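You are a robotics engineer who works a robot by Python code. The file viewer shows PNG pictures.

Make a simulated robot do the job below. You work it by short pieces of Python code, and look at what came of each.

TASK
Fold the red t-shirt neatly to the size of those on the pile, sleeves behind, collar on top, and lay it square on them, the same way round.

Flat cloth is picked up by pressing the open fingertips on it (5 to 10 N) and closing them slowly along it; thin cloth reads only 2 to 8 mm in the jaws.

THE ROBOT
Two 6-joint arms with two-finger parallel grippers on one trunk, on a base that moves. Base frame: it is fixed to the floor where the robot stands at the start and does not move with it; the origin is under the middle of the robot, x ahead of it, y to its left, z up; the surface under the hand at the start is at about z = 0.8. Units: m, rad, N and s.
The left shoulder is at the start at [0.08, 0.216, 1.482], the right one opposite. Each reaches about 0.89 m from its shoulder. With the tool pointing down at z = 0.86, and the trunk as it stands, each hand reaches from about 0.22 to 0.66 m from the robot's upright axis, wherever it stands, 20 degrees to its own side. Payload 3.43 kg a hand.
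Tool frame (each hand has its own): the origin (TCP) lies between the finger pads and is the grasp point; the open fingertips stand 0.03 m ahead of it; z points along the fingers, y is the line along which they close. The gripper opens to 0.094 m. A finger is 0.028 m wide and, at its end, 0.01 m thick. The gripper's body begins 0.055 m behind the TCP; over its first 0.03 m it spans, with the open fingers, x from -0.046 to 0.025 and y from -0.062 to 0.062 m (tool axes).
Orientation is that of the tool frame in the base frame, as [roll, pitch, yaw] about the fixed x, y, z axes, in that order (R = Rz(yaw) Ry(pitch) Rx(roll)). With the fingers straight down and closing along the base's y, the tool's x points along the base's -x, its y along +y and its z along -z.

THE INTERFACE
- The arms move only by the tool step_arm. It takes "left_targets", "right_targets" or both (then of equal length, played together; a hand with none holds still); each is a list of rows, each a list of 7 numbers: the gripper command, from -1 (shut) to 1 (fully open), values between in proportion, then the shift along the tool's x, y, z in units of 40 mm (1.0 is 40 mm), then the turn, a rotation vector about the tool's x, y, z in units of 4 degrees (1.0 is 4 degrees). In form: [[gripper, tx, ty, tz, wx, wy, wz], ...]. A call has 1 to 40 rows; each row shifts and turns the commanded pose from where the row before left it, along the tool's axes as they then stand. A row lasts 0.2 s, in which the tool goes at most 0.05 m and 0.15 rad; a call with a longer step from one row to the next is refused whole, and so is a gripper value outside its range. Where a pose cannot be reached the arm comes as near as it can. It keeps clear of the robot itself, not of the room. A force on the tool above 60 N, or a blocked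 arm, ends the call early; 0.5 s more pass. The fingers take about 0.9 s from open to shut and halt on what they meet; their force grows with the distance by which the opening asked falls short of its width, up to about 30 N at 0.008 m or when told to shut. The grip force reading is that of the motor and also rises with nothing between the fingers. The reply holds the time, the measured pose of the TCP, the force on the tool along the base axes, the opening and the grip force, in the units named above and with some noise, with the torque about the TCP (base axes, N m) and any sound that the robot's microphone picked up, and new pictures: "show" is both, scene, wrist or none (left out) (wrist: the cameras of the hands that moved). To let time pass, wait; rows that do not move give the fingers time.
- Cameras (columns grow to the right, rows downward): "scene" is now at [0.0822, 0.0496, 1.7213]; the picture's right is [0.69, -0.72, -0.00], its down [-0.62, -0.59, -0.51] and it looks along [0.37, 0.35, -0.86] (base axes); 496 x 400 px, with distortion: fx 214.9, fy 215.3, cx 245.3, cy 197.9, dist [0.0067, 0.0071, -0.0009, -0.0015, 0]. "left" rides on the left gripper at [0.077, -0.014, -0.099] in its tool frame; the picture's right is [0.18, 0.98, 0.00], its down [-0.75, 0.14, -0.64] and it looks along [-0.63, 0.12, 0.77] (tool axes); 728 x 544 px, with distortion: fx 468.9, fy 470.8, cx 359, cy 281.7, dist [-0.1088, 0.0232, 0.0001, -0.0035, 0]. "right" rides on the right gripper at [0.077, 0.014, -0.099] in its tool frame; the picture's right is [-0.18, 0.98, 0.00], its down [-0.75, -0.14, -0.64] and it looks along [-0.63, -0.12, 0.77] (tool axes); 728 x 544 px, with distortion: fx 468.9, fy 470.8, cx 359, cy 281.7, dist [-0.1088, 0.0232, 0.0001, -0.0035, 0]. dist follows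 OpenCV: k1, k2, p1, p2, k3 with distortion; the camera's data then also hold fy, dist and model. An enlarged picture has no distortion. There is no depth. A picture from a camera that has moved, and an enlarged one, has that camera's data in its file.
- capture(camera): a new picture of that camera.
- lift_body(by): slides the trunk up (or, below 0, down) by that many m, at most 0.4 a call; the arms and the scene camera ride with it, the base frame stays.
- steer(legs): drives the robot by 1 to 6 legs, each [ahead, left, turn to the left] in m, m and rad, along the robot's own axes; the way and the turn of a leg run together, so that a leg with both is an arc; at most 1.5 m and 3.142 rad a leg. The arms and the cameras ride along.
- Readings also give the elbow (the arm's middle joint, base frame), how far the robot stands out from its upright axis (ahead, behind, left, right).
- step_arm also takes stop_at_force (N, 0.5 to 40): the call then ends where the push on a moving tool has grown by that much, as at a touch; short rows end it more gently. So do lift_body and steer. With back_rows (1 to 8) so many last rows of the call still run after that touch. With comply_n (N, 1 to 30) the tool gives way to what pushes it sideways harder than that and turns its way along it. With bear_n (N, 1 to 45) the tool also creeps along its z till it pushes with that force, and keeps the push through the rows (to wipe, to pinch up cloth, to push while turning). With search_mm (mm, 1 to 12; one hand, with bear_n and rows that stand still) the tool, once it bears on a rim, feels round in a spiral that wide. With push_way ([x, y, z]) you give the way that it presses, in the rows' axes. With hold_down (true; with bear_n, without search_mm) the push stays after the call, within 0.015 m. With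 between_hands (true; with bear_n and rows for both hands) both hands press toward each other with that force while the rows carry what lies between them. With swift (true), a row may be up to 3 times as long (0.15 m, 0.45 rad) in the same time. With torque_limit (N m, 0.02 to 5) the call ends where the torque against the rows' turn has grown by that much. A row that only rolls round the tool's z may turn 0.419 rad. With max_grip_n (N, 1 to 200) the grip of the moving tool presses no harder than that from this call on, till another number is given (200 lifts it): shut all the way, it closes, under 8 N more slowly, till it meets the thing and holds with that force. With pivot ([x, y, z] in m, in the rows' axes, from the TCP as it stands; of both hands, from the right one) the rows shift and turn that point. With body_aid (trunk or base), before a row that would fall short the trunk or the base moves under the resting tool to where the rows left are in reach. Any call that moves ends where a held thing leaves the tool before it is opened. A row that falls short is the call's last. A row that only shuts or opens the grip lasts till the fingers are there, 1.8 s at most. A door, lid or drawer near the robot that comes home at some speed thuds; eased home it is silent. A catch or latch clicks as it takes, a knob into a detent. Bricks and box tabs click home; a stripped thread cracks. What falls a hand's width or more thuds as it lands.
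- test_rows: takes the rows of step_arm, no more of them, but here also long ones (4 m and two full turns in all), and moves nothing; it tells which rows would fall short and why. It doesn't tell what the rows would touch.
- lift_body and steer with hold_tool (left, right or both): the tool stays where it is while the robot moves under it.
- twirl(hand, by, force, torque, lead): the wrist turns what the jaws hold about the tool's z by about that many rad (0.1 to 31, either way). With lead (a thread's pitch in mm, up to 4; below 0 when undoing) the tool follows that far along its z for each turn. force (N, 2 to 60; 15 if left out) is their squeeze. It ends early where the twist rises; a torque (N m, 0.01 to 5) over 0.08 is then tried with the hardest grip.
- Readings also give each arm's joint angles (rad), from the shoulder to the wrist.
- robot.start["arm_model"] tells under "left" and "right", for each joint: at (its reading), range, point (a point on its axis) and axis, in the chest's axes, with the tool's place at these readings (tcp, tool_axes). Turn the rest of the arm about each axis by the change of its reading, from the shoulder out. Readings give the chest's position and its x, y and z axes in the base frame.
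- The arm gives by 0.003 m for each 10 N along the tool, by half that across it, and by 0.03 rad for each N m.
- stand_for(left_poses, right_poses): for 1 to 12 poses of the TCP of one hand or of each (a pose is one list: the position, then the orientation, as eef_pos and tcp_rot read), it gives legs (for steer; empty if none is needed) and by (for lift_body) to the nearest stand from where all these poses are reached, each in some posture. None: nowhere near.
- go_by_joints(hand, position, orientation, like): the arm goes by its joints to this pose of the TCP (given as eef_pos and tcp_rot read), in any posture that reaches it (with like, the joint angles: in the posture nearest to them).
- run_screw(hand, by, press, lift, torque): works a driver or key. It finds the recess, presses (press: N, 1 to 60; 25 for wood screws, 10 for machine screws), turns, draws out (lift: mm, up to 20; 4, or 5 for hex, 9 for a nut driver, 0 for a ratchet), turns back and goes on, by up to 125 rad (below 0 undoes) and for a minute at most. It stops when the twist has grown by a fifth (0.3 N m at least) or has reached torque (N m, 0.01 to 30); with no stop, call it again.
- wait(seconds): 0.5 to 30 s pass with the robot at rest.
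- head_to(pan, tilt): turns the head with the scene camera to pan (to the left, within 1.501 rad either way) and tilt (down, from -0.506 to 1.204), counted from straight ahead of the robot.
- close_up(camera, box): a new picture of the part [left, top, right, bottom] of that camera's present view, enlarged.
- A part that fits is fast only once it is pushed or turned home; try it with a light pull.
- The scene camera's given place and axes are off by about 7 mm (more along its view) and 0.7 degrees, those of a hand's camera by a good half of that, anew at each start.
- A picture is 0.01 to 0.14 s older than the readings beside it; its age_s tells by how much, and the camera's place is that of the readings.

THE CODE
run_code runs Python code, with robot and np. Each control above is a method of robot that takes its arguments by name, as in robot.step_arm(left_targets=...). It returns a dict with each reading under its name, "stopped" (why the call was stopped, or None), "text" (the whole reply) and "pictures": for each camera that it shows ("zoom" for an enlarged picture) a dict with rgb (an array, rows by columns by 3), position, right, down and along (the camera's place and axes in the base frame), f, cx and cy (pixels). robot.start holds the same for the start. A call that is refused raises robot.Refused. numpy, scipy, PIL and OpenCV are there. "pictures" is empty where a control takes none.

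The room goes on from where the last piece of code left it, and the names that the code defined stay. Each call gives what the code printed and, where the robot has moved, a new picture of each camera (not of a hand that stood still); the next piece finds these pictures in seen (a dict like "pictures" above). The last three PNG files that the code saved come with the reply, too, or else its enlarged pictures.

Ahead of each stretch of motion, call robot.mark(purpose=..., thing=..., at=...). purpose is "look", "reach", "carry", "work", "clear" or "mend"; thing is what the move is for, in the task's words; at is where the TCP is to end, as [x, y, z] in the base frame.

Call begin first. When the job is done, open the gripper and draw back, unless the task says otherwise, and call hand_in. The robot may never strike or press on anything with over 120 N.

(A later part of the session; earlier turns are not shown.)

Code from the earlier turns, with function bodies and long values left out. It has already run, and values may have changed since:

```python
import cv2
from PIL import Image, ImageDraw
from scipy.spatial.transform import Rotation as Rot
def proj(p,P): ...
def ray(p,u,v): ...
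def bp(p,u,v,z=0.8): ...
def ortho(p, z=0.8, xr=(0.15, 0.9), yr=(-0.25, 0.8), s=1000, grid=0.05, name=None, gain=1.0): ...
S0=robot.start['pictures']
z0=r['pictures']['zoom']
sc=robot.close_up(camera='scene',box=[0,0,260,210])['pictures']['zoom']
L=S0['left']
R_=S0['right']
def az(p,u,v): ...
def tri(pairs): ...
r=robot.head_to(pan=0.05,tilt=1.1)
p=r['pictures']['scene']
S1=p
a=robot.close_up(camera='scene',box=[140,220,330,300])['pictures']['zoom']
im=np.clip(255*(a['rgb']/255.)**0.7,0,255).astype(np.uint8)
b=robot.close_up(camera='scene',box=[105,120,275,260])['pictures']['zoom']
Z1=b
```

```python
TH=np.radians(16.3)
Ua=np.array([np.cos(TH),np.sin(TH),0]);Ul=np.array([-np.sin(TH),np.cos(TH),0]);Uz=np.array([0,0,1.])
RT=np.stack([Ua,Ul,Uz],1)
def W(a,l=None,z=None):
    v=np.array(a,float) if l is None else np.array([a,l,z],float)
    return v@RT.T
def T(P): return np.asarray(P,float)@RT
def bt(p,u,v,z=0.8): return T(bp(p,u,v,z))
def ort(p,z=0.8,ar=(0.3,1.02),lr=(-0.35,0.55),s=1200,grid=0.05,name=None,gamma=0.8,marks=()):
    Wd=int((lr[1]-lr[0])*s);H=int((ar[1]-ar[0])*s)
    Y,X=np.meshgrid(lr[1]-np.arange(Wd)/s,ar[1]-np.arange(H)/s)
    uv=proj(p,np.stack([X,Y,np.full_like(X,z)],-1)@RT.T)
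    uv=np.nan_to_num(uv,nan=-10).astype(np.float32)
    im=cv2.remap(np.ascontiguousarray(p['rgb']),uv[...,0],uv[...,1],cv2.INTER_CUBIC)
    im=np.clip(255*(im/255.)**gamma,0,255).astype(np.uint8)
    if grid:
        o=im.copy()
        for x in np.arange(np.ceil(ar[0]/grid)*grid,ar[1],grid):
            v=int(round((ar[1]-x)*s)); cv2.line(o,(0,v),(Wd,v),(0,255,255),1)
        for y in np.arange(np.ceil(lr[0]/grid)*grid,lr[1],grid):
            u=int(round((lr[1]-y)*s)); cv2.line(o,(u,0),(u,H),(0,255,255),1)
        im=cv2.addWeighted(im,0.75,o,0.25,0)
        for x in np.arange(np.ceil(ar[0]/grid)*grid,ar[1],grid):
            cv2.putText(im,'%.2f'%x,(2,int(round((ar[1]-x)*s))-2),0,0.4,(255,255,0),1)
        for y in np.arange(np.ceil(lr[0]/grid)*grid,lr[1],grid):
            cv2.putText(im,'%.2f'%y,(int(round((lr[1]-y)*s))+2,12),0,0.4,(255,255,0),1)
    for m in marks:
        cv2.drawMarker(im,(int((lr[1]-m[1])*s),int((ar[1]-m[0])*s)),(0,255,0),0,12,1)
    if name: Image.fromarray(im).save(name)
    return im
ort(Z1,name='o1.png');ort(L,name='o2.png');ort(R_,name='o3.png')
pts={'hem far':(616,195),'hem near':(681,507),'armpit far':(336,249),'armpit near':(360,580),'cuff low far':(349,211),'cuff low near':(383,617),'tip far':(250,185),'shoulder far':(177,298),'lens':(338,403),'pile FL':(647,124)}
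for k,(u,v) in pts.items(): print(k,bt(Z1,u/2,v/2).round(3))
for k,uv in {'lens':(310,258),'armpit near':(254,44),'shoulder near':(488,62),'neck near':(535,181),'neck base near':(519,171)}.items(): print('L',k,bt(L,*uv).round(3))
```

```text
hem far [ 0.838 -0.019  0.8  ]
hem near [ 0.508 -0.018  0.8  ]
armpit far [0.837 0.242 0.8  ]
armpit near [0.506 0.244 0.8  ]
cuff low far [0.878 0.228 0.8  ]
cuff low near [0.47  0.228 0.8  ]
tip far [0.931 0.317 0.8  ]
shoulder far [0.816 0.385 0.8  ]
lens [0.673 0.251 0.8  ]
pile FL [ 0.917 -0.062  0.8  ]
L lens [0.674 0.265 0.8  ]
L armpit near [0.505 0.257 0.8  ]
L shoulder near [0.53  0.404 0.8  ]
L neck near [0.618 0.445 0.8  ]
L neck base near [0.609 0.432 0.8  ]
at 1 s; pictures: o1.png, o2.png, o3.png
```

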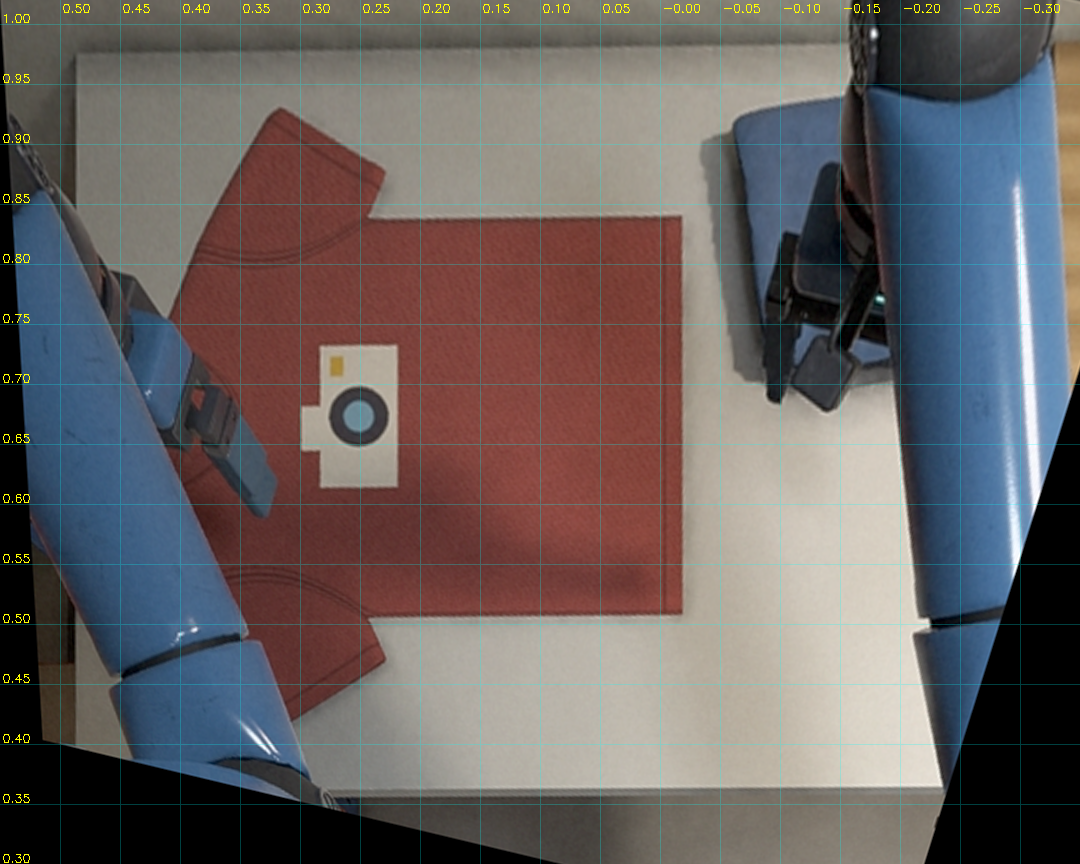

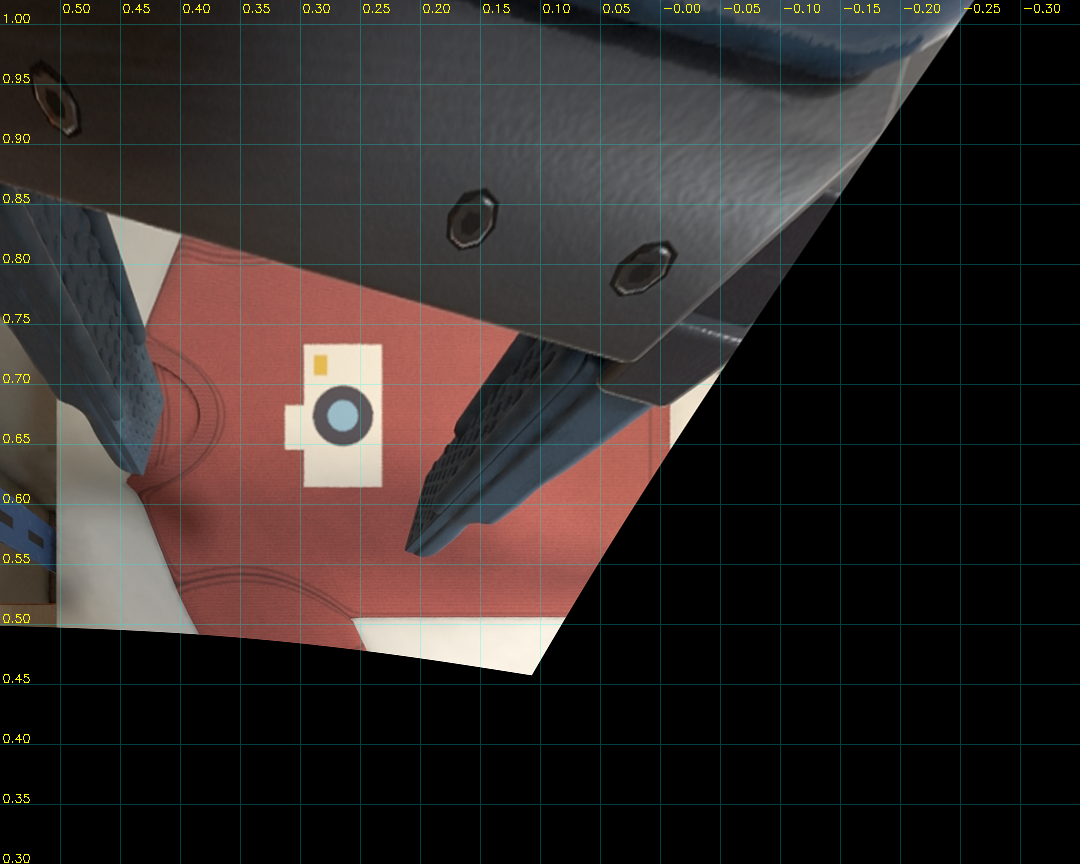

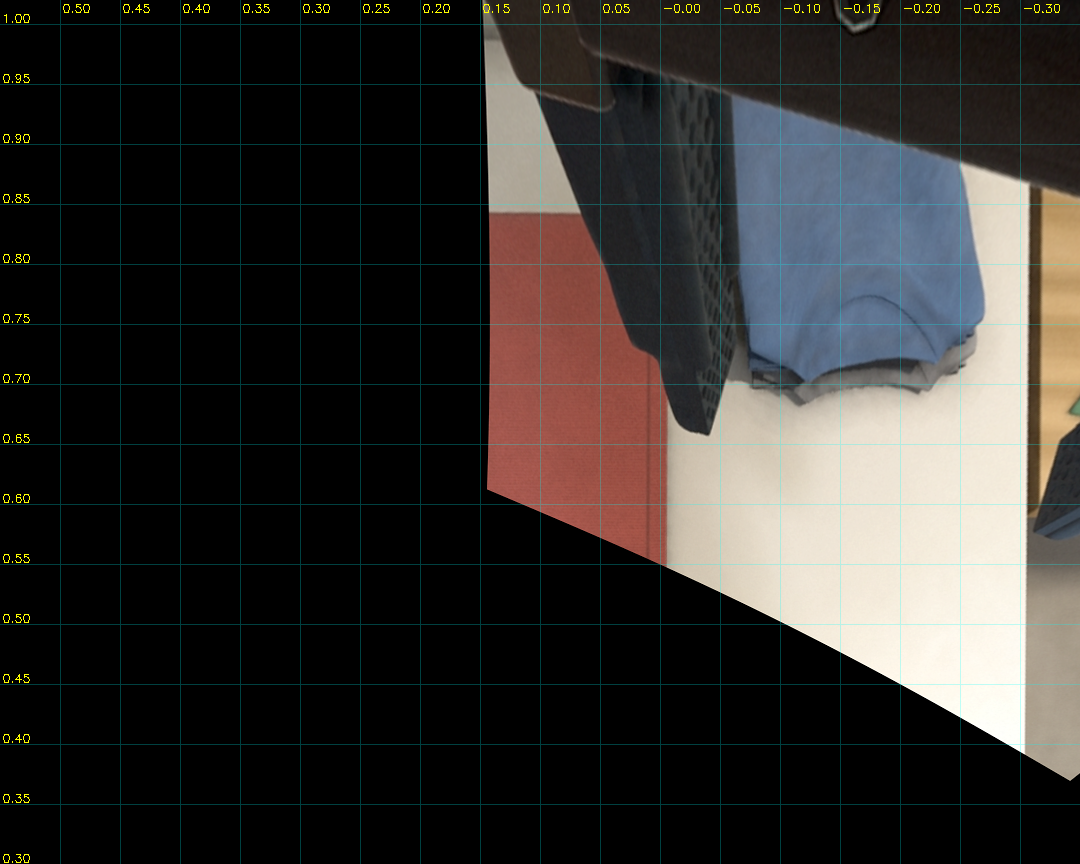

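```python
from scipy.spatial.transform import Slerp
from scipy.interpolate import PchipInterpolator, CubicSpline
from scipy.optimize import least_squares
ST=dict(r); GR={'left':1.0,'right':1.0}
def upd(r):
    global ST
    ST=dict(ST); ST.update({k:v for k,v in r.items()}); return r
def pose(h):
    return T(ST[h+'_eef_pos']), Rot.from_matrix(RT.T@Rot.from_euler('xyz',ST[h+'_tcp_rot']).as_matrix())
R0=Rot.from_matrix(np.diag([-1.,1,-1]))
def ori(yaw=0,tilt=0,tdir=0):
    # table frame; yaw about vertical from the default, then fingers lean by tilt toward direction tdir (deg)
    ax=np.array([np.sin(np.radians(tdir)),-np.cos(np.radians(tdir)),0])
    return Rot.from_rotvec(ax*np.radians(tilt))*Rot.from_euler('z',yaw,degrees=True)*R0
def g_of(w): return float(np.clip(2*w/0.094-1,-1,1))
def tcp_from_tip(p,R): return np.asarray(p,float)-0.03*R.apply([0,0,1])
def tip(h):
    p,R=pose(h); return p+0.03*R.apply([0,0,1])
def rows_from(h,P,Rs,G,start=None):
    p,R=start if start is not None else pose(h); rows=[]
    for q,Q,g in zip(P,Rs,G):
        d=R.inv().apply(q-p)/0.04; w=(R.inv()*Q).as_rotvec()/np.radians(4)
        rows.append([float(g),*map(float,d),*map(float,w)]); p,R=q,Q
    return rows
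def path(h,keys,n,ease=True,start=None,g0=None):
    # keys: (s in 0..1, fingertip position, Rot, grip)
    p,R=start if start is not None else pose(h)
    s=[0]+[k[0] for k in keys]
    P=np.array([p+0.03*R.apply([0,0,1])]+[k[1] for k in keys],float)
    RR=Rot.concatenate([R]+[k[2] for k in keys]); G=[GR[h] if g0 is None else g0]+[k[3] for k in keys]
    t=np.arange(1,n+1)/n
    if ease:
        e=min(0.25,3.0/n); v=1/(1-e)
        t=np.where(t<e,v*t*t/(2*e),np.where(t>1-e,1-v*(1-t)**2/(2*e),v*(t-e/2)))
    t=np.clip(t,0,1)
    Pi=PchipInterpolator(s,P)(t); Ri=Slerp(s,RR)(t); Gi=np.interp(t,s,G)
    return [tcp_from_tip(Pi[i],Ri[i]) for i in range(n)],[Ri[i] for i in range(n)],list(Gi)
def mk(h,keys,n,**k):
    return rows_from(h,*path(h,keys,n,**k),start=k.get('start'))
def stat():
    for h in ('left','right'):
        p,R=pose(h)
        print(h,'tip',tip(h).round(4),'z',R.apply([0,0,1]).round(2),'y',R.apply([0,1,0]).round(2),'F',T(ST[h+'_contact_force']).round(1),'w',ST[h+'_gripper_width'],'gf',ST[h+'_grasp_force'],'q',ST[h+'_joint angles'],'elb',T(ST[h+'_elbow']).round(2))
    b=ST['robot x, y, heading']; print('base',T([b[0],b[1],0])[:2].round(3),round(np.degrees(b[2]-TH),1),'chest z',ST['chest position'][2],'stopped',ST['stopped'],'t',ST['clock'])
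def run(lr=None,rr=None,show='none',**k):
    a={}
    if lr is not None: a['left_targets']=lr
    if rr is not None: a['right_targets']=rr
    r=robot.step_arm(**a,show=show,**k); upd(r)
    if lr is not None: GR['left']=lr[-1][0]
    if rr is not None: GR['right']=rr[-1][0]
    return r
def test(lr=None,rr=None):
    a={}
    if lr is not None: a['left_targets']=lr
    if rr is not None: a['right_targets']=rr
    for k,v in a.items():
        v=np.array(v); print(k,'max step',(np.linalg.norm(v[:,1:4],axis=1).max()*0.04).round(3),(np.linalg.norm(v[:,4:],axis=1).max()*np.radians(4)).round(3))
    print(robot.test_rows(**a)['text'])
# arm model
AM=robot.start['arm_model']
def fk(h,q):
    m=AM[h]; Rm=np.eye(3); t=np.zeros(3); pts=[]
    for i in range(7):
        pt=np.array(m['point'][i]); ax=np.array(m['axis'][i]); pts.append(Rm@pt+t)
        if np.linalg.norm(ax)<.5: continue
        Ri=Rot.from_rotvec(ax/np.linalg.norm(ax)*(q[i]-m['at'][i])).as_matrix()
        t=t+Rm@(pt-Ri@pt); Rm=Rm@Ri
    return Rm@np.array(m['tcp'])+t, Rm@np.array(m['tool_axes']).T, pts
def ik(h,ptip,R,base,q0=None):
    # base=(a,l,heading deg,chest z), all in the table frame
    Rb=Rot.from_euler('z',base[2],degrees=True); o=np.array([base[0],base[1],base[3]])
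    p=Rb.inv().apply(tcp_from_tip(ptip,R)-o); Q=(Rb.inv()*R).as_matrix()
    rg=np.array(AM[h]['range']); idx=[0,1,3,4,5,6]
    def full(x): q=np.zeros(7); q[idx]=x; return q
    def f(x):
        a,b,_=fk(h,full(x)); return np.r_[a-p,0.2*Rot.from_matrix(b.T@Q).as_rotvec()]
    best=None
    for x0 in ([np.array(q0)[idx]] if q0 is not None else [np.array([0,.5,1.2,0,-1.5,j]) for j in (0,-1.5,1.5)]):
        s=least_squares(f,np.clip(x0,rg[idx,0]+1e-3,rg[idx,1]-1e-3),bounds=(rg[idx,0],rg[idx,1]))
        if best is None or s.cost<best.cost-1e-8: best=s
    q=full(best.x); pts=[Rb.apply(x)+o for x in fk(h,q)[2]]
    return q,np.linalg.norm(best.fun),pts
B=(0.11,0.12,0,1.28)
for nm,a_,z_,tl in [('pre',0.763,0.87,0),('pinch',0.763,0.80,0),('mid',0.79,1.0,25),('top',0.84,1.17,45),('half',0.65,1.0,40),('end',0.46,0.81,30)]:
    for h,l_ in (('left',0.398),('right',0.012)):
        q,e,pts=ik(h,[a_,l_,z_],ori(90,tl),B); print(nm,h,q.round(2),round(e,4),'elbow',pts[3].round(2))
Rpre=Rot.from_euler('z',-TH)*ori(90)
gl=g_of(0.06)
lr=mk('left',[(1,T([0.653,0.278,1.072]),Rpre,gl)],16); rr=mk('right',[(1,T([0.653,-0.108,1.072]),Rpre,gl)],16)
test(lr,rr)
```

```text
pre left [ 0.11  0.72  0.    1.2   0.   -1.92  1.46] 0.0 elbow [0.45 0.36 1.03]
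pre right [-0.19  0.74  0.    1.17 -0.   -1.9  -1.38] 0.0 elbow [ 0.46 -0.05  1.04]
pinch left [ 0.11  0.68  0.    1.04  0.   -1.73  1.46] 0.0 elbow [0.45 0.36 1.02]
pinch right [-0.19  0.71  0.    1.   -0.   -1.71 -1.38] 0.0 elbow [ 0.45 -0.05  1.03]
mid left [ 0.12  0.66  0.    1.68  0.06 -1.91  1.48] 0.0 elbow [0.44 0.37 1.02]
mid right [-0.21  0.68  0.    1.65 -0.09 -1.9  -1.41] 0.0 elbow [ 0.44 -0.04  1.02]
top left [ 0.13  0.87  0.    1.76  0.09 -1.85  1.51] 0.0 elbow [0.49 0.37 1.08]
top right [-0.22  0.89  0.    1.73 -0.16 -1.84 -1.46] 0.0 elbow [ 0.49 -0.03  1.08]
half left [ 0.2   0.21  0.    2.36  0.13 -1.88  1.46] 0.0 elbow [0.3  0.36 0.93]
half right [-0.34  0.24  0.    2.32 -0.22 -1.88 -1.38] 0.0 elbow [ 0.3  -0.06  0.94]
end left [ 0.39 -0.52  0.    2.41  0.19 -1.41  1.2 ] 0.0 elbow [0.05 0.28 0.95]
end right [-0.61 -0.45  0.    2.37 -0.29 -1.49 -1.  ] 0.0 elbow [ 0.09 -0.17  0.94]
left_targets max step 0.024 0.121
right_targets max step 0.014 0.121
every row is in reach
at 1 s; pictures: scene
```

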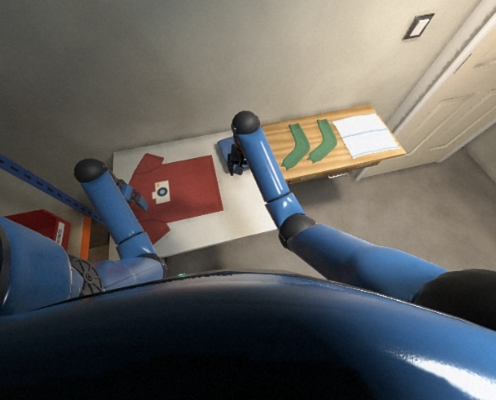

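```python
robot.mark(purpose='reach',thing='red t-shirt',at=[0.653,0.278,1.102])
r=run(lr,rr,show='both'); stat()
P2=r['pictures']
Z2=robot.close_up(camera='scene',box=[195,115,285,195])['pictures']['zoom']
Image.fromarray(Z2['rgb']).resize((Z2['rgb'].shape[1]*2,Z2['rgb'].shape[0]*2),Image.BICUBIC).save('g1.png')
```

```text
left tip [0.7052 0.0836 1.072 ] z [-0.  0. -1.] y [-0.96  0.28  0.01] F [-0.5 -1.3  0.6] w 0.06 gf 0.0 q [0.106, 0.719, 0.0, 1.201, -0.003, -1.925, 1.461] elb [0.4  0.14 1.23]
right tip [ 0.5963 -0.2873  1.0719] z [ 0.  0. -1.] y [-0.96  0.28 -0.  ] F [0.8 2.2 0.7] w 0.06 gf 0.0 q [-0.183, 0.731, 0.0, 1.178, 0.003, -1.904, -1.384] elb [ 0.28 -0.26  1.24]
base [ 0.001 -0.001] -16.2 chest z 1.4819 stopped None t 4.9
at 5 s; pictures: scene, right, left, g1.png
```

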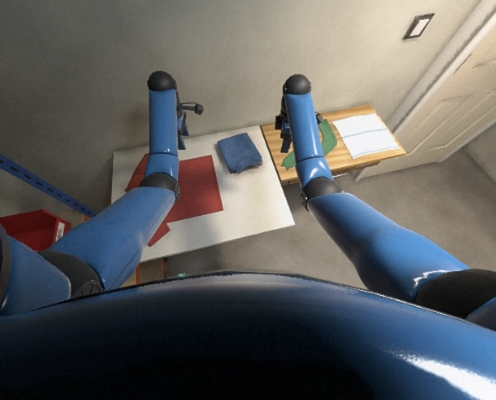

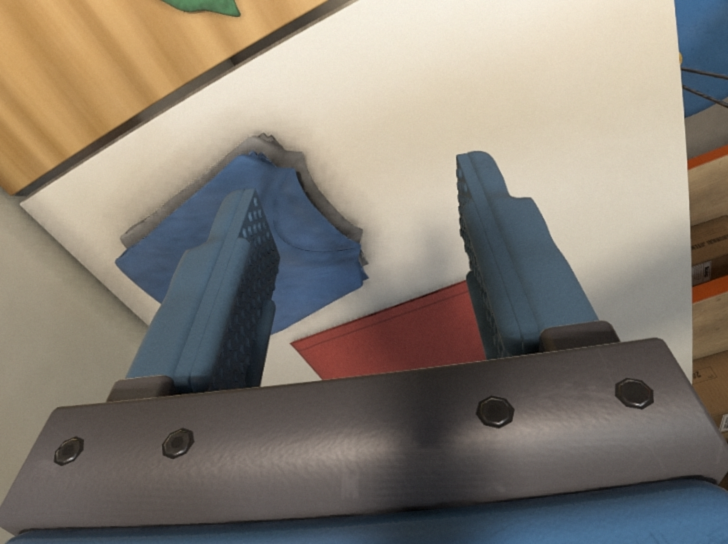

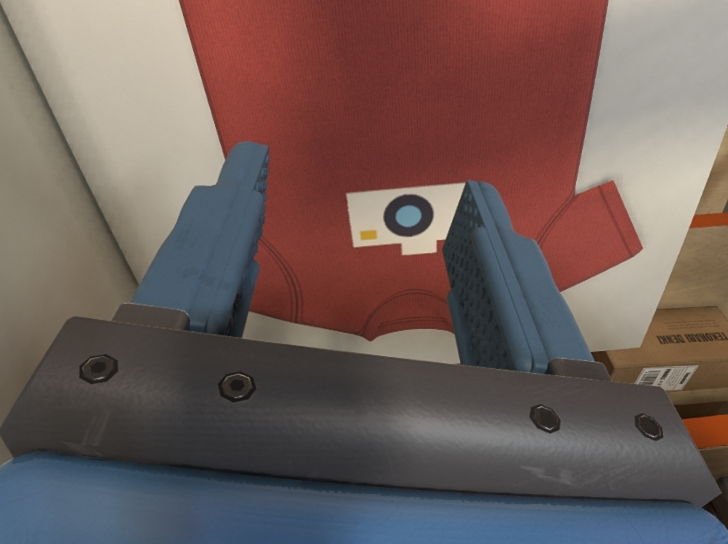

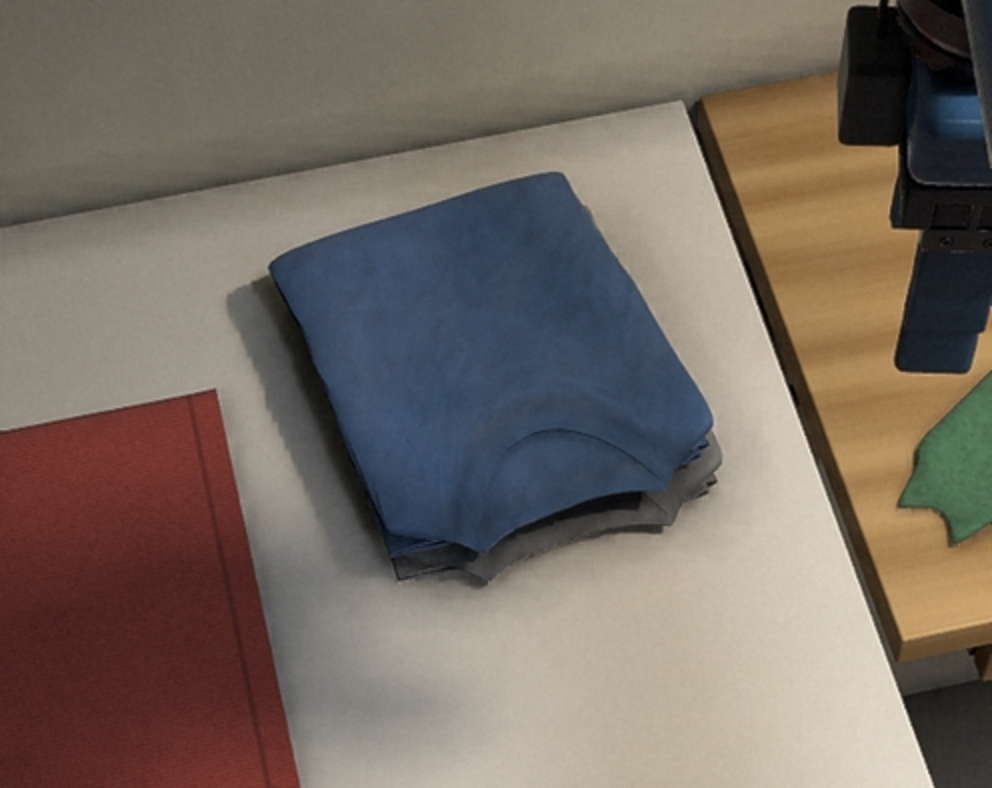

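```python
ZR2=robot.close_up(camera='right',box=[100,110,400,360])['pictures']['zoom']
print(ZR2['rgb'].shape)
Image.fromarray(np.clip(255*(ZR2['rgb']/255.)**0.7,0,255).astype(np.uint8)).resize((ZR2['rgb'].shape[1]*2,ZR2['rgb'].shape[0]*2),Image.BICUBIC).save('g1.png')
ZL2=robot.close_up(camera='left',box=[230,150,660,380])['pictures']['zoom']
print(ZL2['rgb'].shape)
Image.fromarray(np.clip(255*(ZL2['rgb']/255.)**0.7,0,255).astype(np.uint8)).resize((ZL2['rgb'].shape[1]*2,ZL2['rgb'].shape[0]*2),Image.BICUBIC).save('g2.png')
ort(P2['left'],name='o1.png')
```

```text
(543, 728, 3)
(543, 728, 3)
at 5 s; pictures: g1.png, g2.png, o1.png
```

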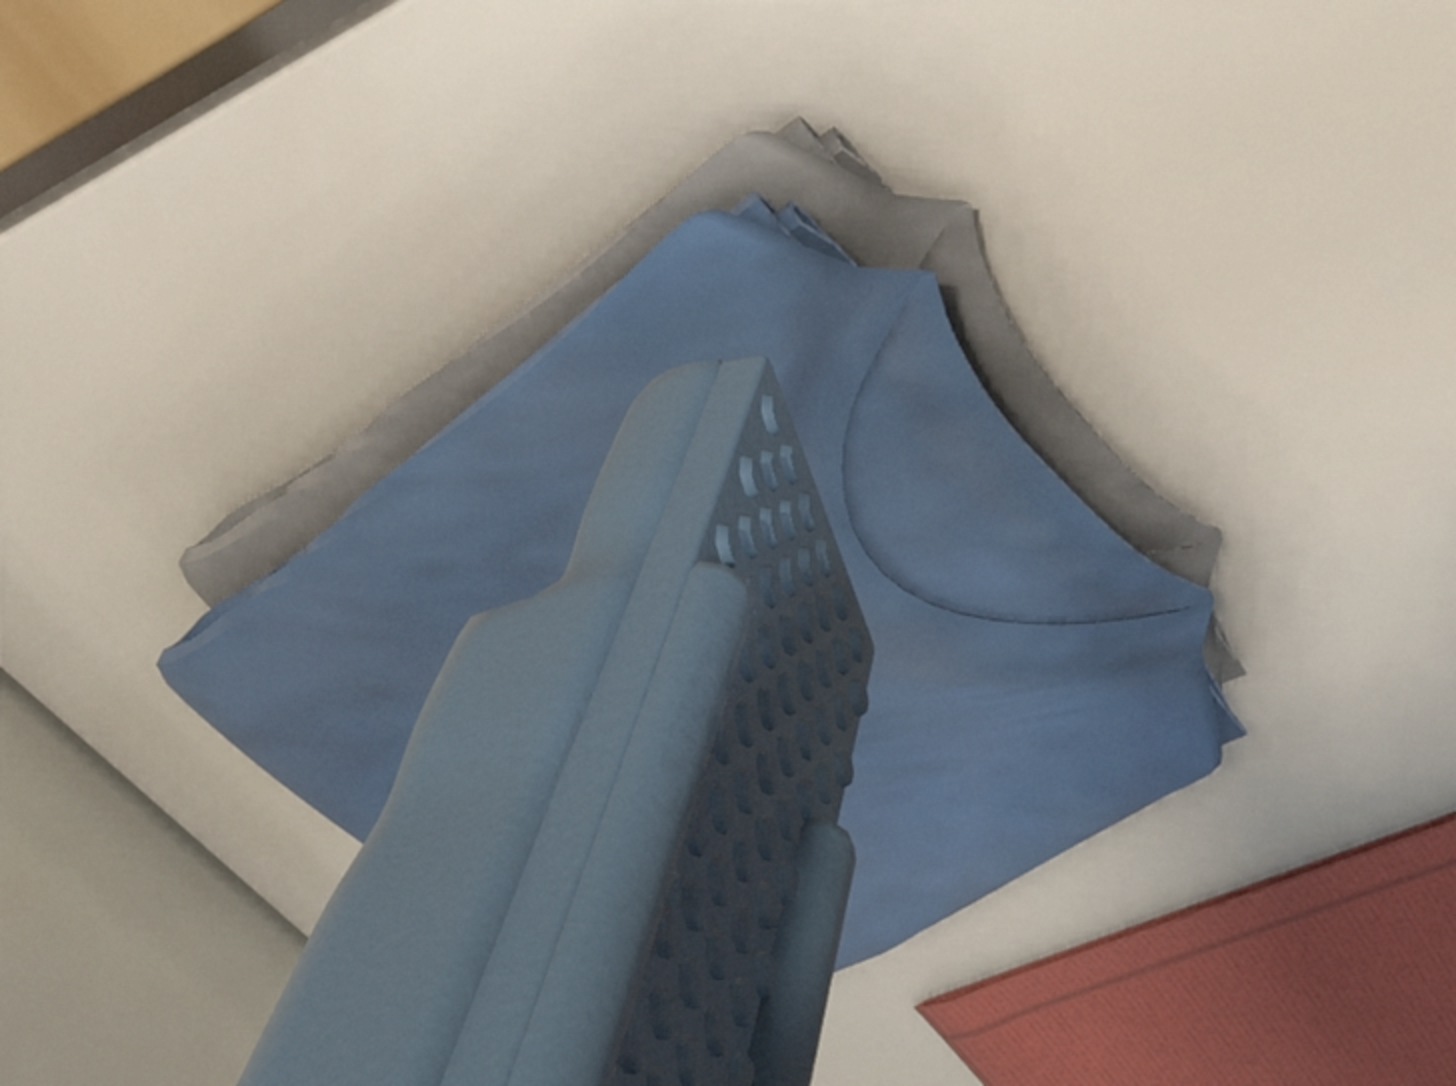

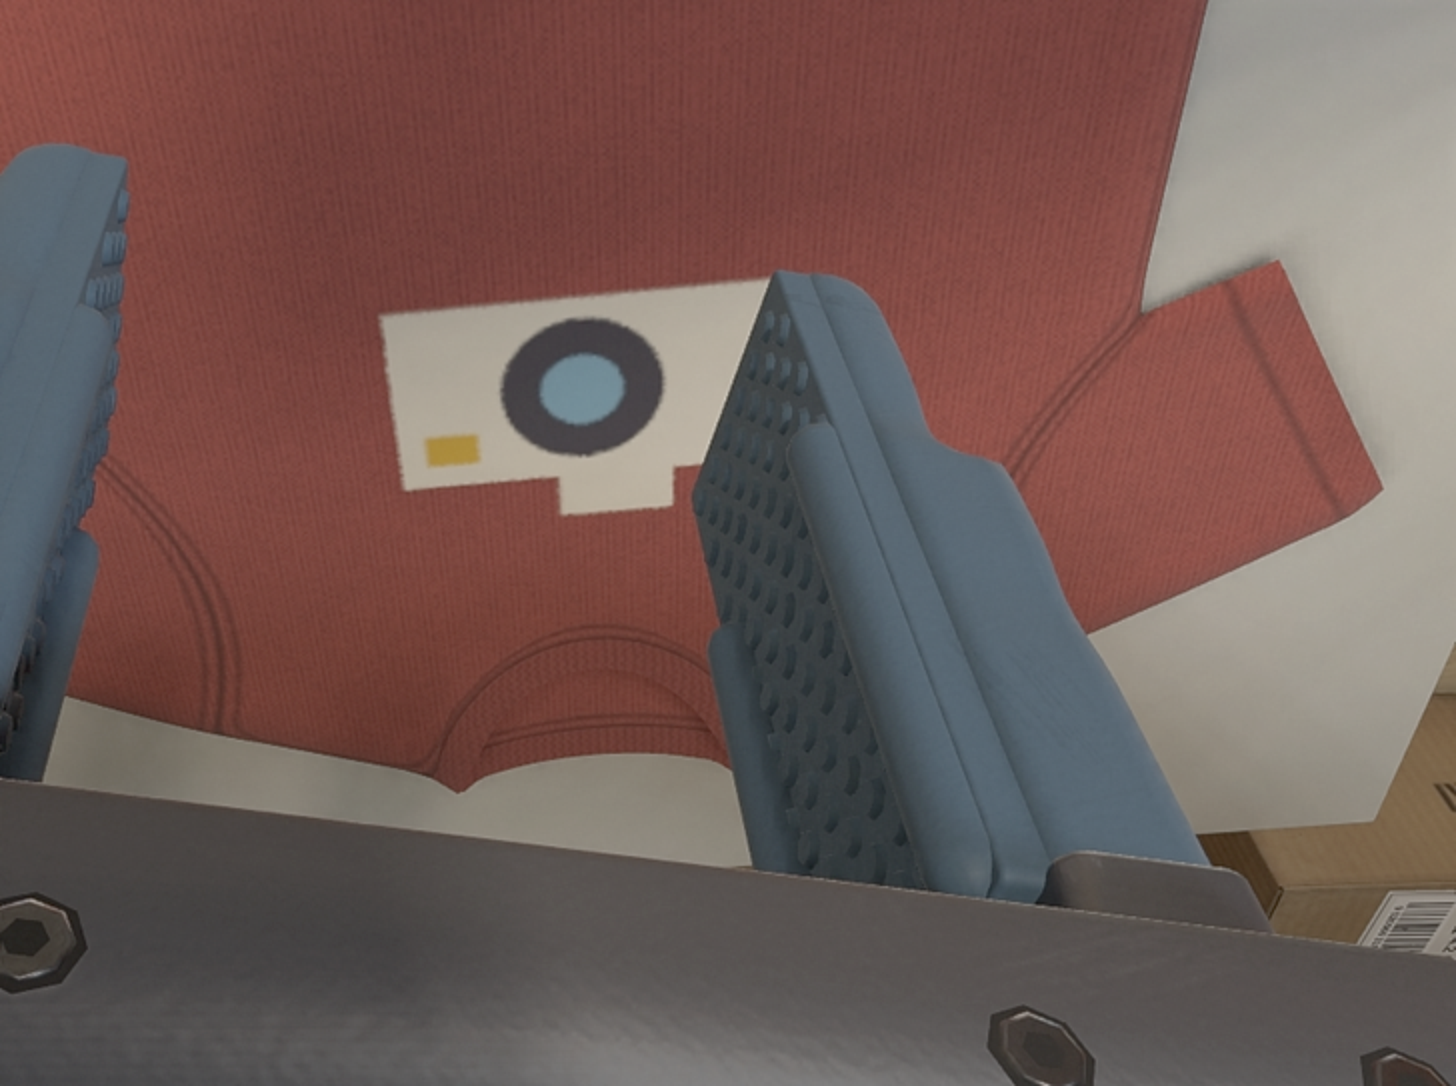

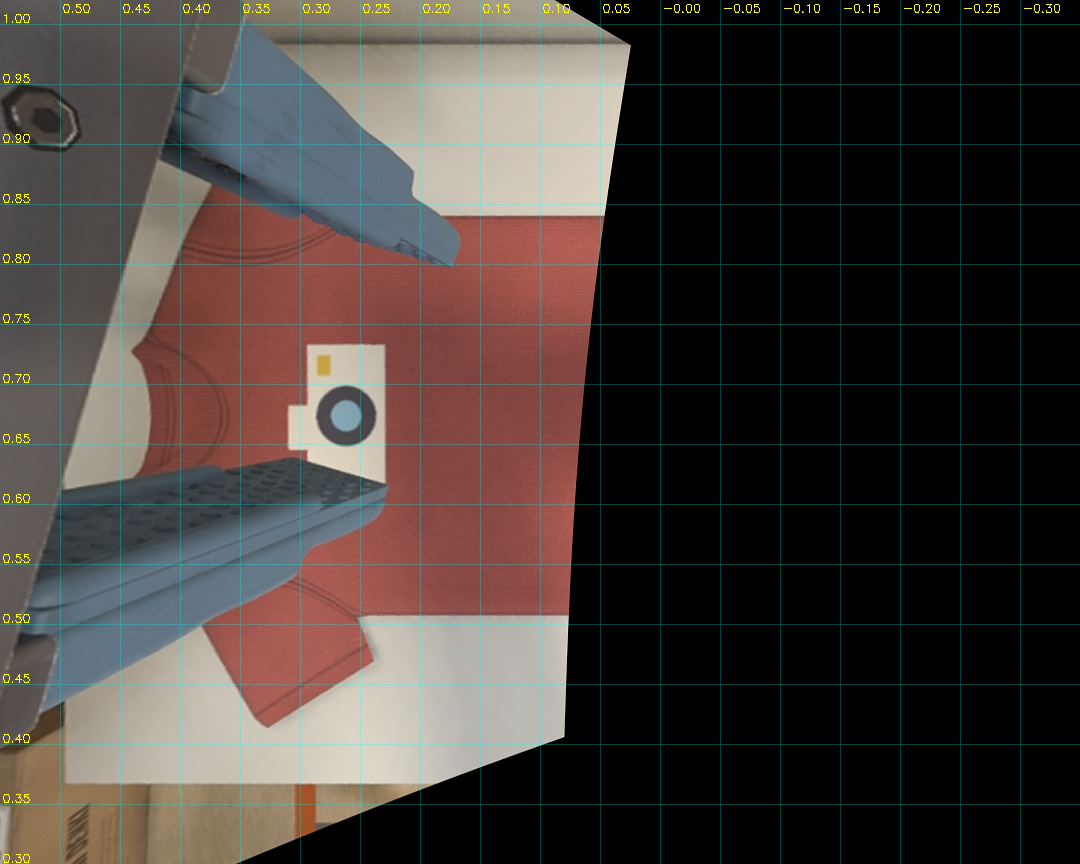

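```python
ZR1=None
import pickle,glob
def trt(pairs):
    X,e=tri(pairs); return T(X).round(4),e
# first right-hand enlargement was box [310,170,570,380]; use the full first picture instead
print('collar L',trt([(R_,443,221),(ZR2,1212/2,593/2)]))
print('collar R',trt([(R_,352,272),(ZR2,933/2,272/2)]))
print('hem corner L blue',trt([(R_,497,210),(ZR2,1246/2,734/2)]))
print('grey collar L',trt([(R_,438,207),(ZR2,1220/2,530/2)]))
for z in (0.825,0.835):
    print(z)
    for k,(u,v) in {'far R':(159,664),'sh R':(700,211),'collar R':(933,272),'collar L':(1212,593),'sh L':(1220,762),'side L':(836,970),'far edge':(365,842),'side R':(400,466)}.items(): print(' ',k,bt(ZR2,u/2,v/2,z).round(3))
    for k,(u,v) in {'far L':(269,265),'far R':(562,172),'sh R':(712,422),'collar R':(667,490),'collar L':(485,552),'sh L':(388,531)}.items(): print('  S',k,bt(Z2,u/2,v/2,z).round(3))
print('hem far corner',bt(ZR2,916/2,1006/2,0.801).round(3),bt(Z2,217/2,389/2,0.801).round(3))
print('table corner',bt(P2['right'],19,203).round(3),bt(Z2,683/2,101/2).round(3))
print('lens',trt([(L,310,258),(ZL2,582/2,388/2)]))
print('armpit',trt([(L,254,44),(ZL2,1142/2,313/2)]))
ort(Z2,z=0.83,ar=(0.62,1.0),lr=(-0.35,0.03),s=2500,name='o1.png')
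```

```text
collar L (array([ 0.6812, -0.1198,  0.8297]), [array([-0.3, -0.4]), array([-0.5,  0.8])])
collar R (array([ 0.6962, -0.2177,  0.829 ]), [array([-0.5, -0.6]), array([-0.9,  1.4])])
hem corner L blue (array([ 0.6955, -0.0733,  0.8239]), [array([-0.6, -0.7]), array([-0.7,  1.3])])
grey collar L (array([ 0.6789, -0.121 ,  0.8079]), [array([-0.8, -0.9]), array([-1.2,  1.9])])
0.825
  far R [ 0.92  -0.214  0.825]
  sh R [ 0.732 -0.25   0.825]
  collar R [ 0.697 -0.217  0.825]
  collar L [ 0.682 -0.117  0.825]
  sh L [ 0.704 -0.069  0.825]
  side L [ 0.834 -0.05   0.825]
  far edge [ 0.917 -0.146  0.825]
  side R [ 0.829 -0.231  0.825]
  S far L [ 0.895 -0.061  0.825]
  S far R [ 0.923 -0.231  0.825]
  S sh R [ 0.738 -0.266  0.825]
  S collar R [ 0.702 -0.232  0.825]
  S collar L [ 0.687 -0.133  0.825]
  S sh L [ 0.71  -0.089  0.825]
0.835
  far R [ 0.91  -0.218  0.835]
  sh R [ 0.728 -0.253  0.835]
  collar R [ 0.693 -0.22   0.835]
  collar L [ 0.679 -0.123  0.835]
  sh L [ 0.701 -0.077  0.835]
  side L [ 0.827 -0.058  0.835]
  far edge [ 0.907 -0.152  0.835]
  side R [ 0.822 -0.234  0.835]
  S far L [ 0.887 -0.06   0.835]
  S far R [ 0.914 -0.228  0.835]
  S sh R [ 0.731 -0.263  0.835]
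  S collar R [ 0.695 -0.23   0.835]
  S collar L [ 0.68  -0.132  0.835]
  S sh L [ 0.703 -0.088  0.835]
hem far corner [ 0.839 -0.006  0.801] [ 0.839 -0.019  0.801]
table corner [ 0.979 -0.309  0.8  ] [ 0.984 -0.318  0.8  ]
lens (array([0.6739, 0.2642, 0.7981]), [array([-0.9, -0.9]), array([-1.1,  1.4])])
armpit (array([0.5046, 0.2559, 0.7968]), [array([-1.7, -1.5]), array([-1.9,  1.3])])
at 5 s; pictures: o1.png
```

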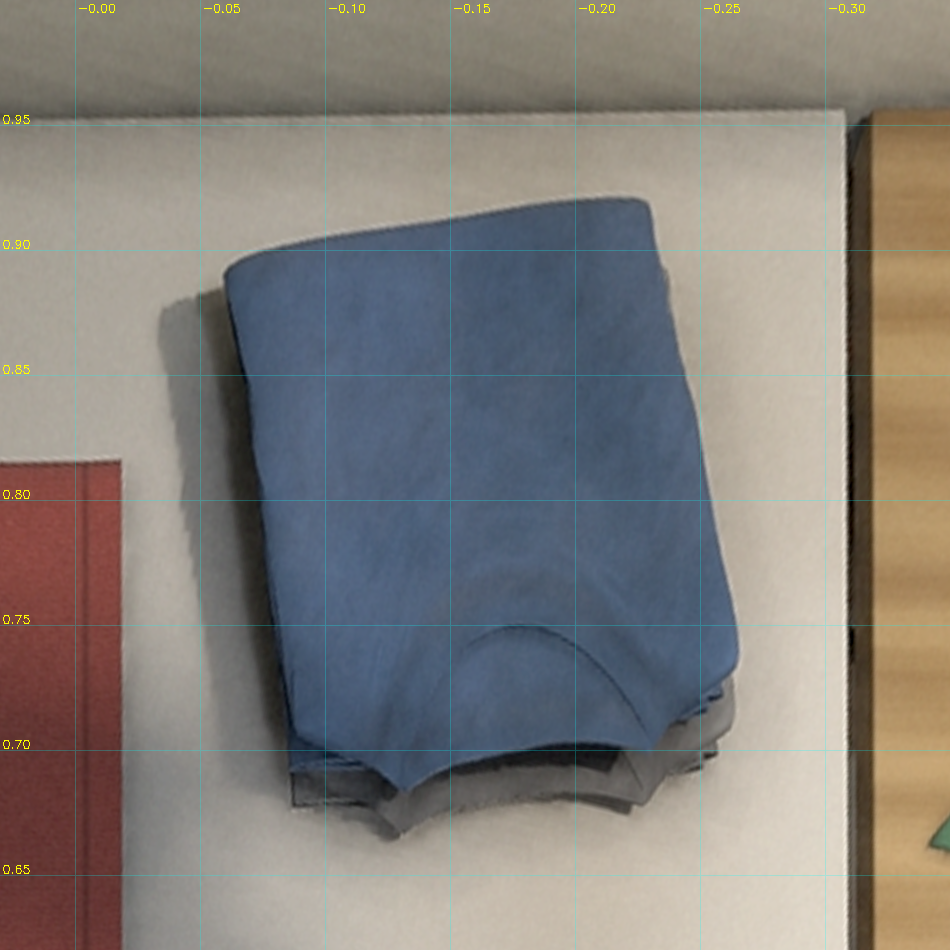

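```python
robot.mark(purpose='reach',thing='red t-shirt',at=list(W(0.763,0.398,1.10)))
d=W(0.11,0.12,0)-np.array([0.0011,-0.0007,0]); th=TH-0.002
dl=Rot.from_euler('z',-0.002-th/2).apply(d)/np.sinc(th/2/np.pi)
r=upd(robot.steer(legs=[[float(dl[0]),float(dl[1]),float(th)]])); stat(); print(r['text'][-300:])
```

```text
left tip [0.7651 0.3934 1.0706] z [-0.  0. -1.] y [-1.    0.01  0.  ] F [-1.  -0.9  1.6] w 0.06 gf 0.0 q [0.108, 0.714, 0.0, 1.21, 0.0, -1.922, 1.459] elb [0.45 0.36 1.23]
right tip [0.7641 0.0072 1.0714] z [ 0.  0. -1.] y [-1.  0. -0.] F [ 0.4  0.3 -1.4] w 0.06 gf 0.0 q [-0.185, 0.731, 0.0, 1.178, 0.002, -1.904, -1.382] elb [ 0.45 -0.05  1.24]
base [0.112 0.114] -0.1 chest z 1.4819 stopped None t 7.2
078, 1.237]
trunk travel left (down, up): [-0.813, 0.027]
robot x, y, heading: [0.0751, 0.1412, 0.283]
stands out: [0.7, 0.38, 0.35, 0.36]
chest position: [0.0749, 0.144, 1.4819]
chest axes: [[0.9603, 0.2791, -0.0013], [-0.2791, 0.9603, -0.0016], [0.0008, 0.0019, 1.0]]
head pan, tilt: [0.049, 1.101]
at 7 s; pictures: scene, right, left
```

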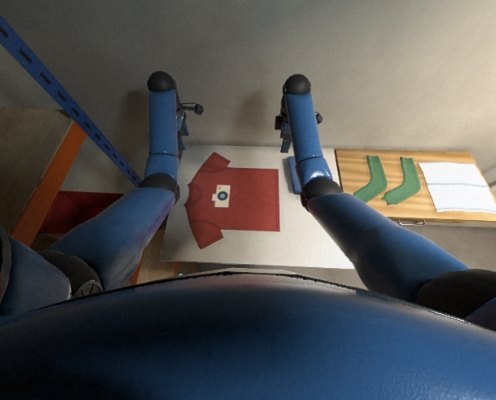

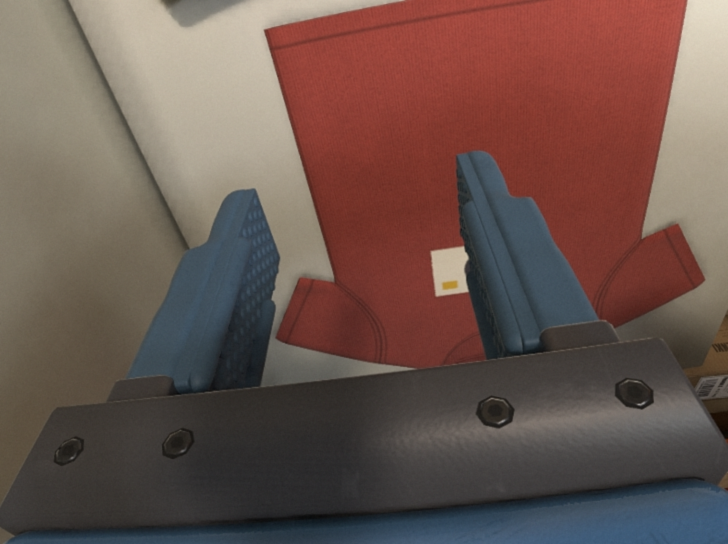

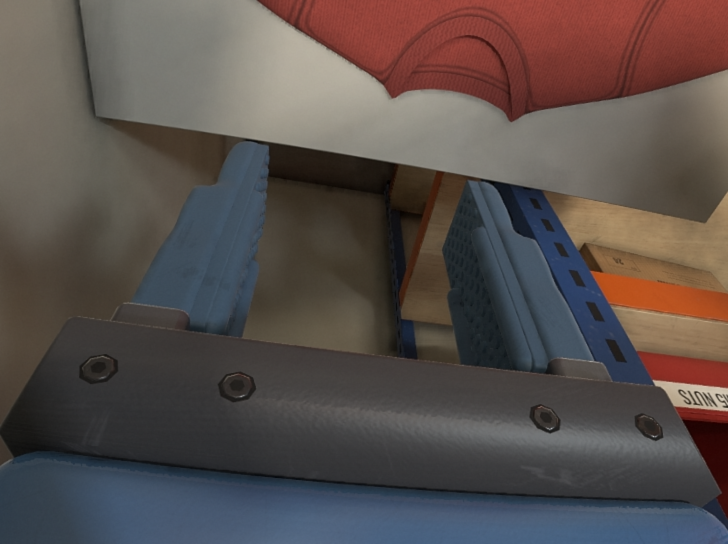

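```python
P3=dict(seen)
for k,uv in {'neck far':(392,98),'neck near':(513,121),'corner far':(97,116),'corner near':(706,222)}.items(): print('L',k,bt(P3['left'],*uv,0.8).round(4))
for k,uv in {'hem far':(265,29),'tip far':(277,339),'tip near':(707,280)}.items(): print('R',k,bt(P3['right'],*uv,0.8).round(4))
robot.mark(purpose='reach',thing='red t-shirt',at=list(W(0.762,0.398,0.90)))
r=upd(robot.lift_body(by=-0.2)); stat()
```

```text
L neck far [0.7292 0.4411 0.8   ]
L neck near [0.6193 0.4397 0.8   ]
L corner far [0.9837 0.4993 0.8   ]
L corner near [0.369  0.4973 0.8   ]
R hem far [ 0.8369 -0.0081  0.8   ]
R tip far [0.9326 0.333  0.8   ]
R tip near [0.4062 0.3359 0.8   ]
left tip [0.7639 0.3913 0.8725] z [ 0.  0. -1.] y [-1.    0.01 -0.  ] F [ 0.5 -1.3  1.3] w 0.06 gf 0.0 q [0.108, 0.714, 0.0, 1.211, -0.002, -1.923, 1.459] elb [0.45 0.36 1.03]
right tip [0.7631 0.0052 0.8728] z [ 0.01  0.   -1.  ] y [-1.    0.01 -0.01] F [1.7 0.1 1.1] w 0.06 gf 0.0 q [-0.185, 0.733, 0.0, 1.176, 0.002, -1.904, -1.381] elb [ 0.46 -0.05  1.04]
base [0.112 0.114] -0.1 chest z 1.2817 stopped None t 10.2
at 10 s; pictures: scene, right, left
```

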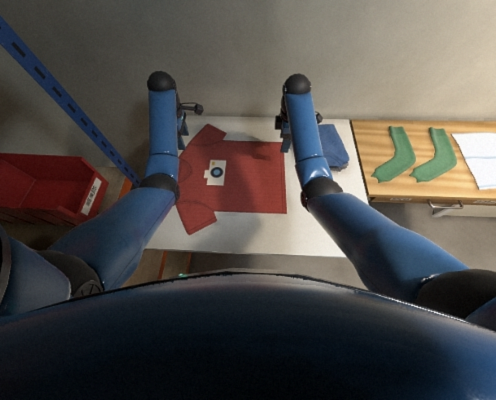

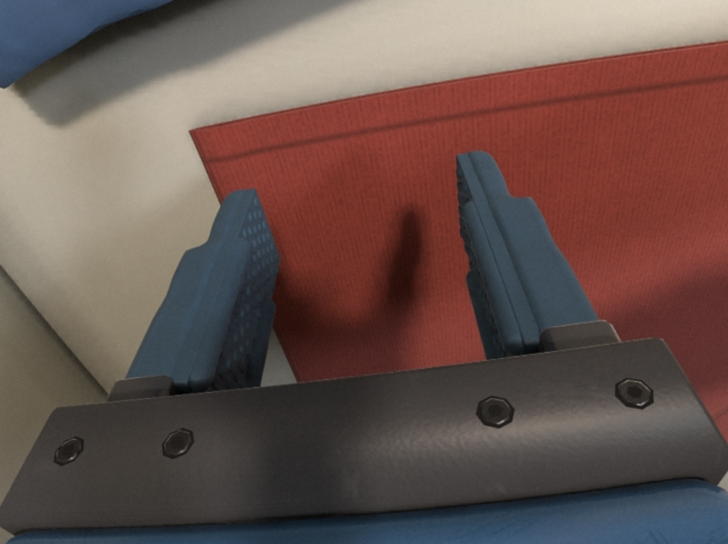

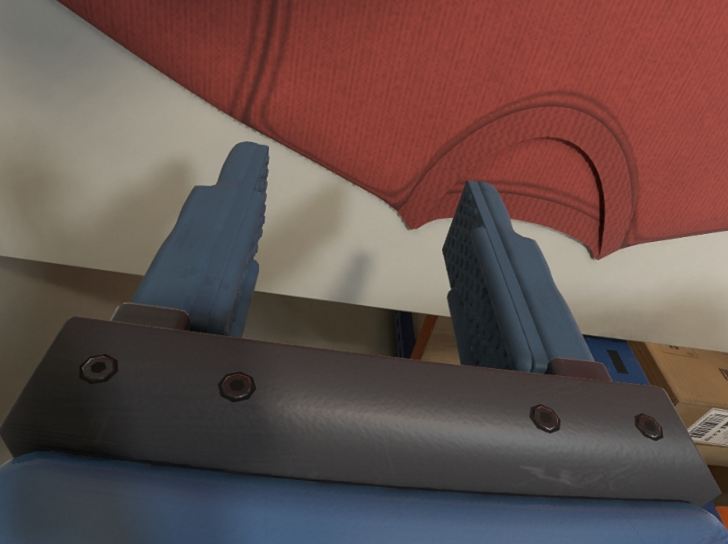

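```python
P4=dict(seen)
for k,uv in {'neck far':(411,229),'neck near':(598,260),'seam':(249,127),'edge':(330,172),'edge2':(395,209)}.items(): print('L',k,bt(P4['left'],*uv,0.8).round(4))
for k,uv in {'hem far':(190,130),'hem':(450,80),'hem2':(720,43),'side':(297,381)}.items(): print('R',k,bt(P4['right'],*uv,0.8).round(4))
print(trt([(P4['left'],411,229),(P3['left'],392,98)]),trt([(P4['left'],598,260),(P3['left'],513,121)]),trt([(P4['right'],190,130),(P3['right'],265,29)]))
```

```text
L neck far [0.7289 0.4414 0.8   ]
L neck near [0.6203 0.4414 0.8   ]
L seam [0.8134 0.4013 0.8   ]
L edge [0.7746 0.417  0.8   ]
L edge2 [0.7398 0.4313 0.8   ]
R hem far [ 0.8384 -0.0076  0.8   ]
R hem [ 0.7214 -0.0072  0.8   ]
R hem2 [ 0.6052 -0.0056  0.8   ]
R side [0.8398 0.1746 0.8   ]
(array([0.7292, 0.4408, 0.8009]), [array([-0.1,  0. ]), array([ 0.1, -0. ])]) (array([0.6202, 0.4402, 0.8007]), [array([ 1.5, -0.8]), array([-0.9,  0.6])]) (array([ 0.8359, -0.0091,  0.8052]), [array([0.4, 0.3]), array([-0.2, -0.2])])
at 10 s; pictures: none, as the robot has not moved
```

```python
robot.mark(purpose='reach',thing='red t-shirt, far fold line at shoulder and hem',at=list(W(0.7615,0.398,0.83)))
lr=mk('left',[(1,[0.7615,0.398,0.807],ori(90),gl)],6); rr=mk('right',[(1,[0.7615,0.011,0.807],ori(90),gl)],6)
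run(lr,rr); stat()
still=[[gl,0,0,0,0,0,0]]*5
r=run(still,still,bear_n=8); stat(); print(r['text'])
```

```text
left tip [0.7618 0.3981 0.8064] z [-0. -0. -1.] y [-1. -0.  0.] F [ 0.  -1.3  2.2] w 0.06 gf 0.0 q [0.12, 0.677, 0.0, 1.07, 0.0, -1.747, 1.456] elb [0.45 0.36 1.02]
right tip [0.7614 0.0111 0.8063] z [ 0.  0. -1.] y [-1. -0. -0.] F [-0.7  0.9  0.9] w 0.06 gf 0.1 q [-0.195, 0.702, 0.0, 1.025, 0.002, -1.724, -1.381] elb [ 0.45 -0.05  1.03]
base [0.112 0.114] -0.1 chest z 1.2816 stopped None t 12.0
left tip [0.7614 0.3982 0.8024] z [-0.  0. -1.] y [-1. -0.  0.] F [ 1.2 -1.7  7.6] w 0.06 gf 0.0 q [0.12, 0.677, 0.0, 1.054, 0.0, -1.731, 1.456] elb [0.45 0.36 1.02]
right tip [0.7612 0.0111 0.8024] z [ 0.  0. -1.] y [-1. -0. -0.] F [-1.6  1.   8.9] w 0.06 gf 0.0 q [-0.195, 0.703, 0.0, 1.005, 0.002, -1.709, -1.381] elb [ 0.45 -0.05  1.03]
base [0.112 0.114] -0.1 chest z 1.2818 stopped None t 13.2
clock: 13.2
left_eef_pos: [0.6191, 0.5958, 0.8324]
left_tcp_rot: [-3.142, 0.002, -1.283]
left_contact_force: [1.6, -1.3, 7.6]
left_mean force: [0.89, -1.17, 3.55]
left_ft_torque: [0.23, 0.41, 0.13]
left_gripper_width: 0.06
left_grasp_force: 0.0
left_joint angles: [0.12, 0.677, 0.0, 1.054, 0.0, -1.731, 1.456]
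left_elbow: [0.326, 0.471, 1.023]
right_eef_pos: [0.7274, 0.2242, 0.8324]
right_tcp_rot: [-3.138, 0.002, -1.285]
right_contact_force: [-1.8, 0.5, 8.9]
right_mean force: [-1.01, 0.64, 3.87]
right_ft_torque: [-0.07, 0.05, 0.02]
right_gripper_width: 0.06
right_grasp_force: 0.0
right_joint angles: [-0.195, 0.703, 0.0, 1.005, 0.002, -1.709, -1.381]
right_elbow: [0.444, 0.077, 1.03]
left joints allow a turn about the tool's z of: [4.363, -1.396]
right joints allow a turn about the tool's z of: [4.363, -1.571]
trunk travel left (down, up): [-0.613, 0.227]
robot x, y, heading: [0.0751, 0.1409, 0.283]
stands out: [0.7, 0.38, 0.35, 0.36]
chest position: [0.0727, 0.1406, 1.2818]
chest axes: [[0.9604, 0.2786, 0.001], [-0.2786, 0.9604, 0.0001], [-0.0009, -0.0004, 1.0]]
head pan, tilt: [0.049, 1.101]
at 13 s; pictures: scene, right, left
```

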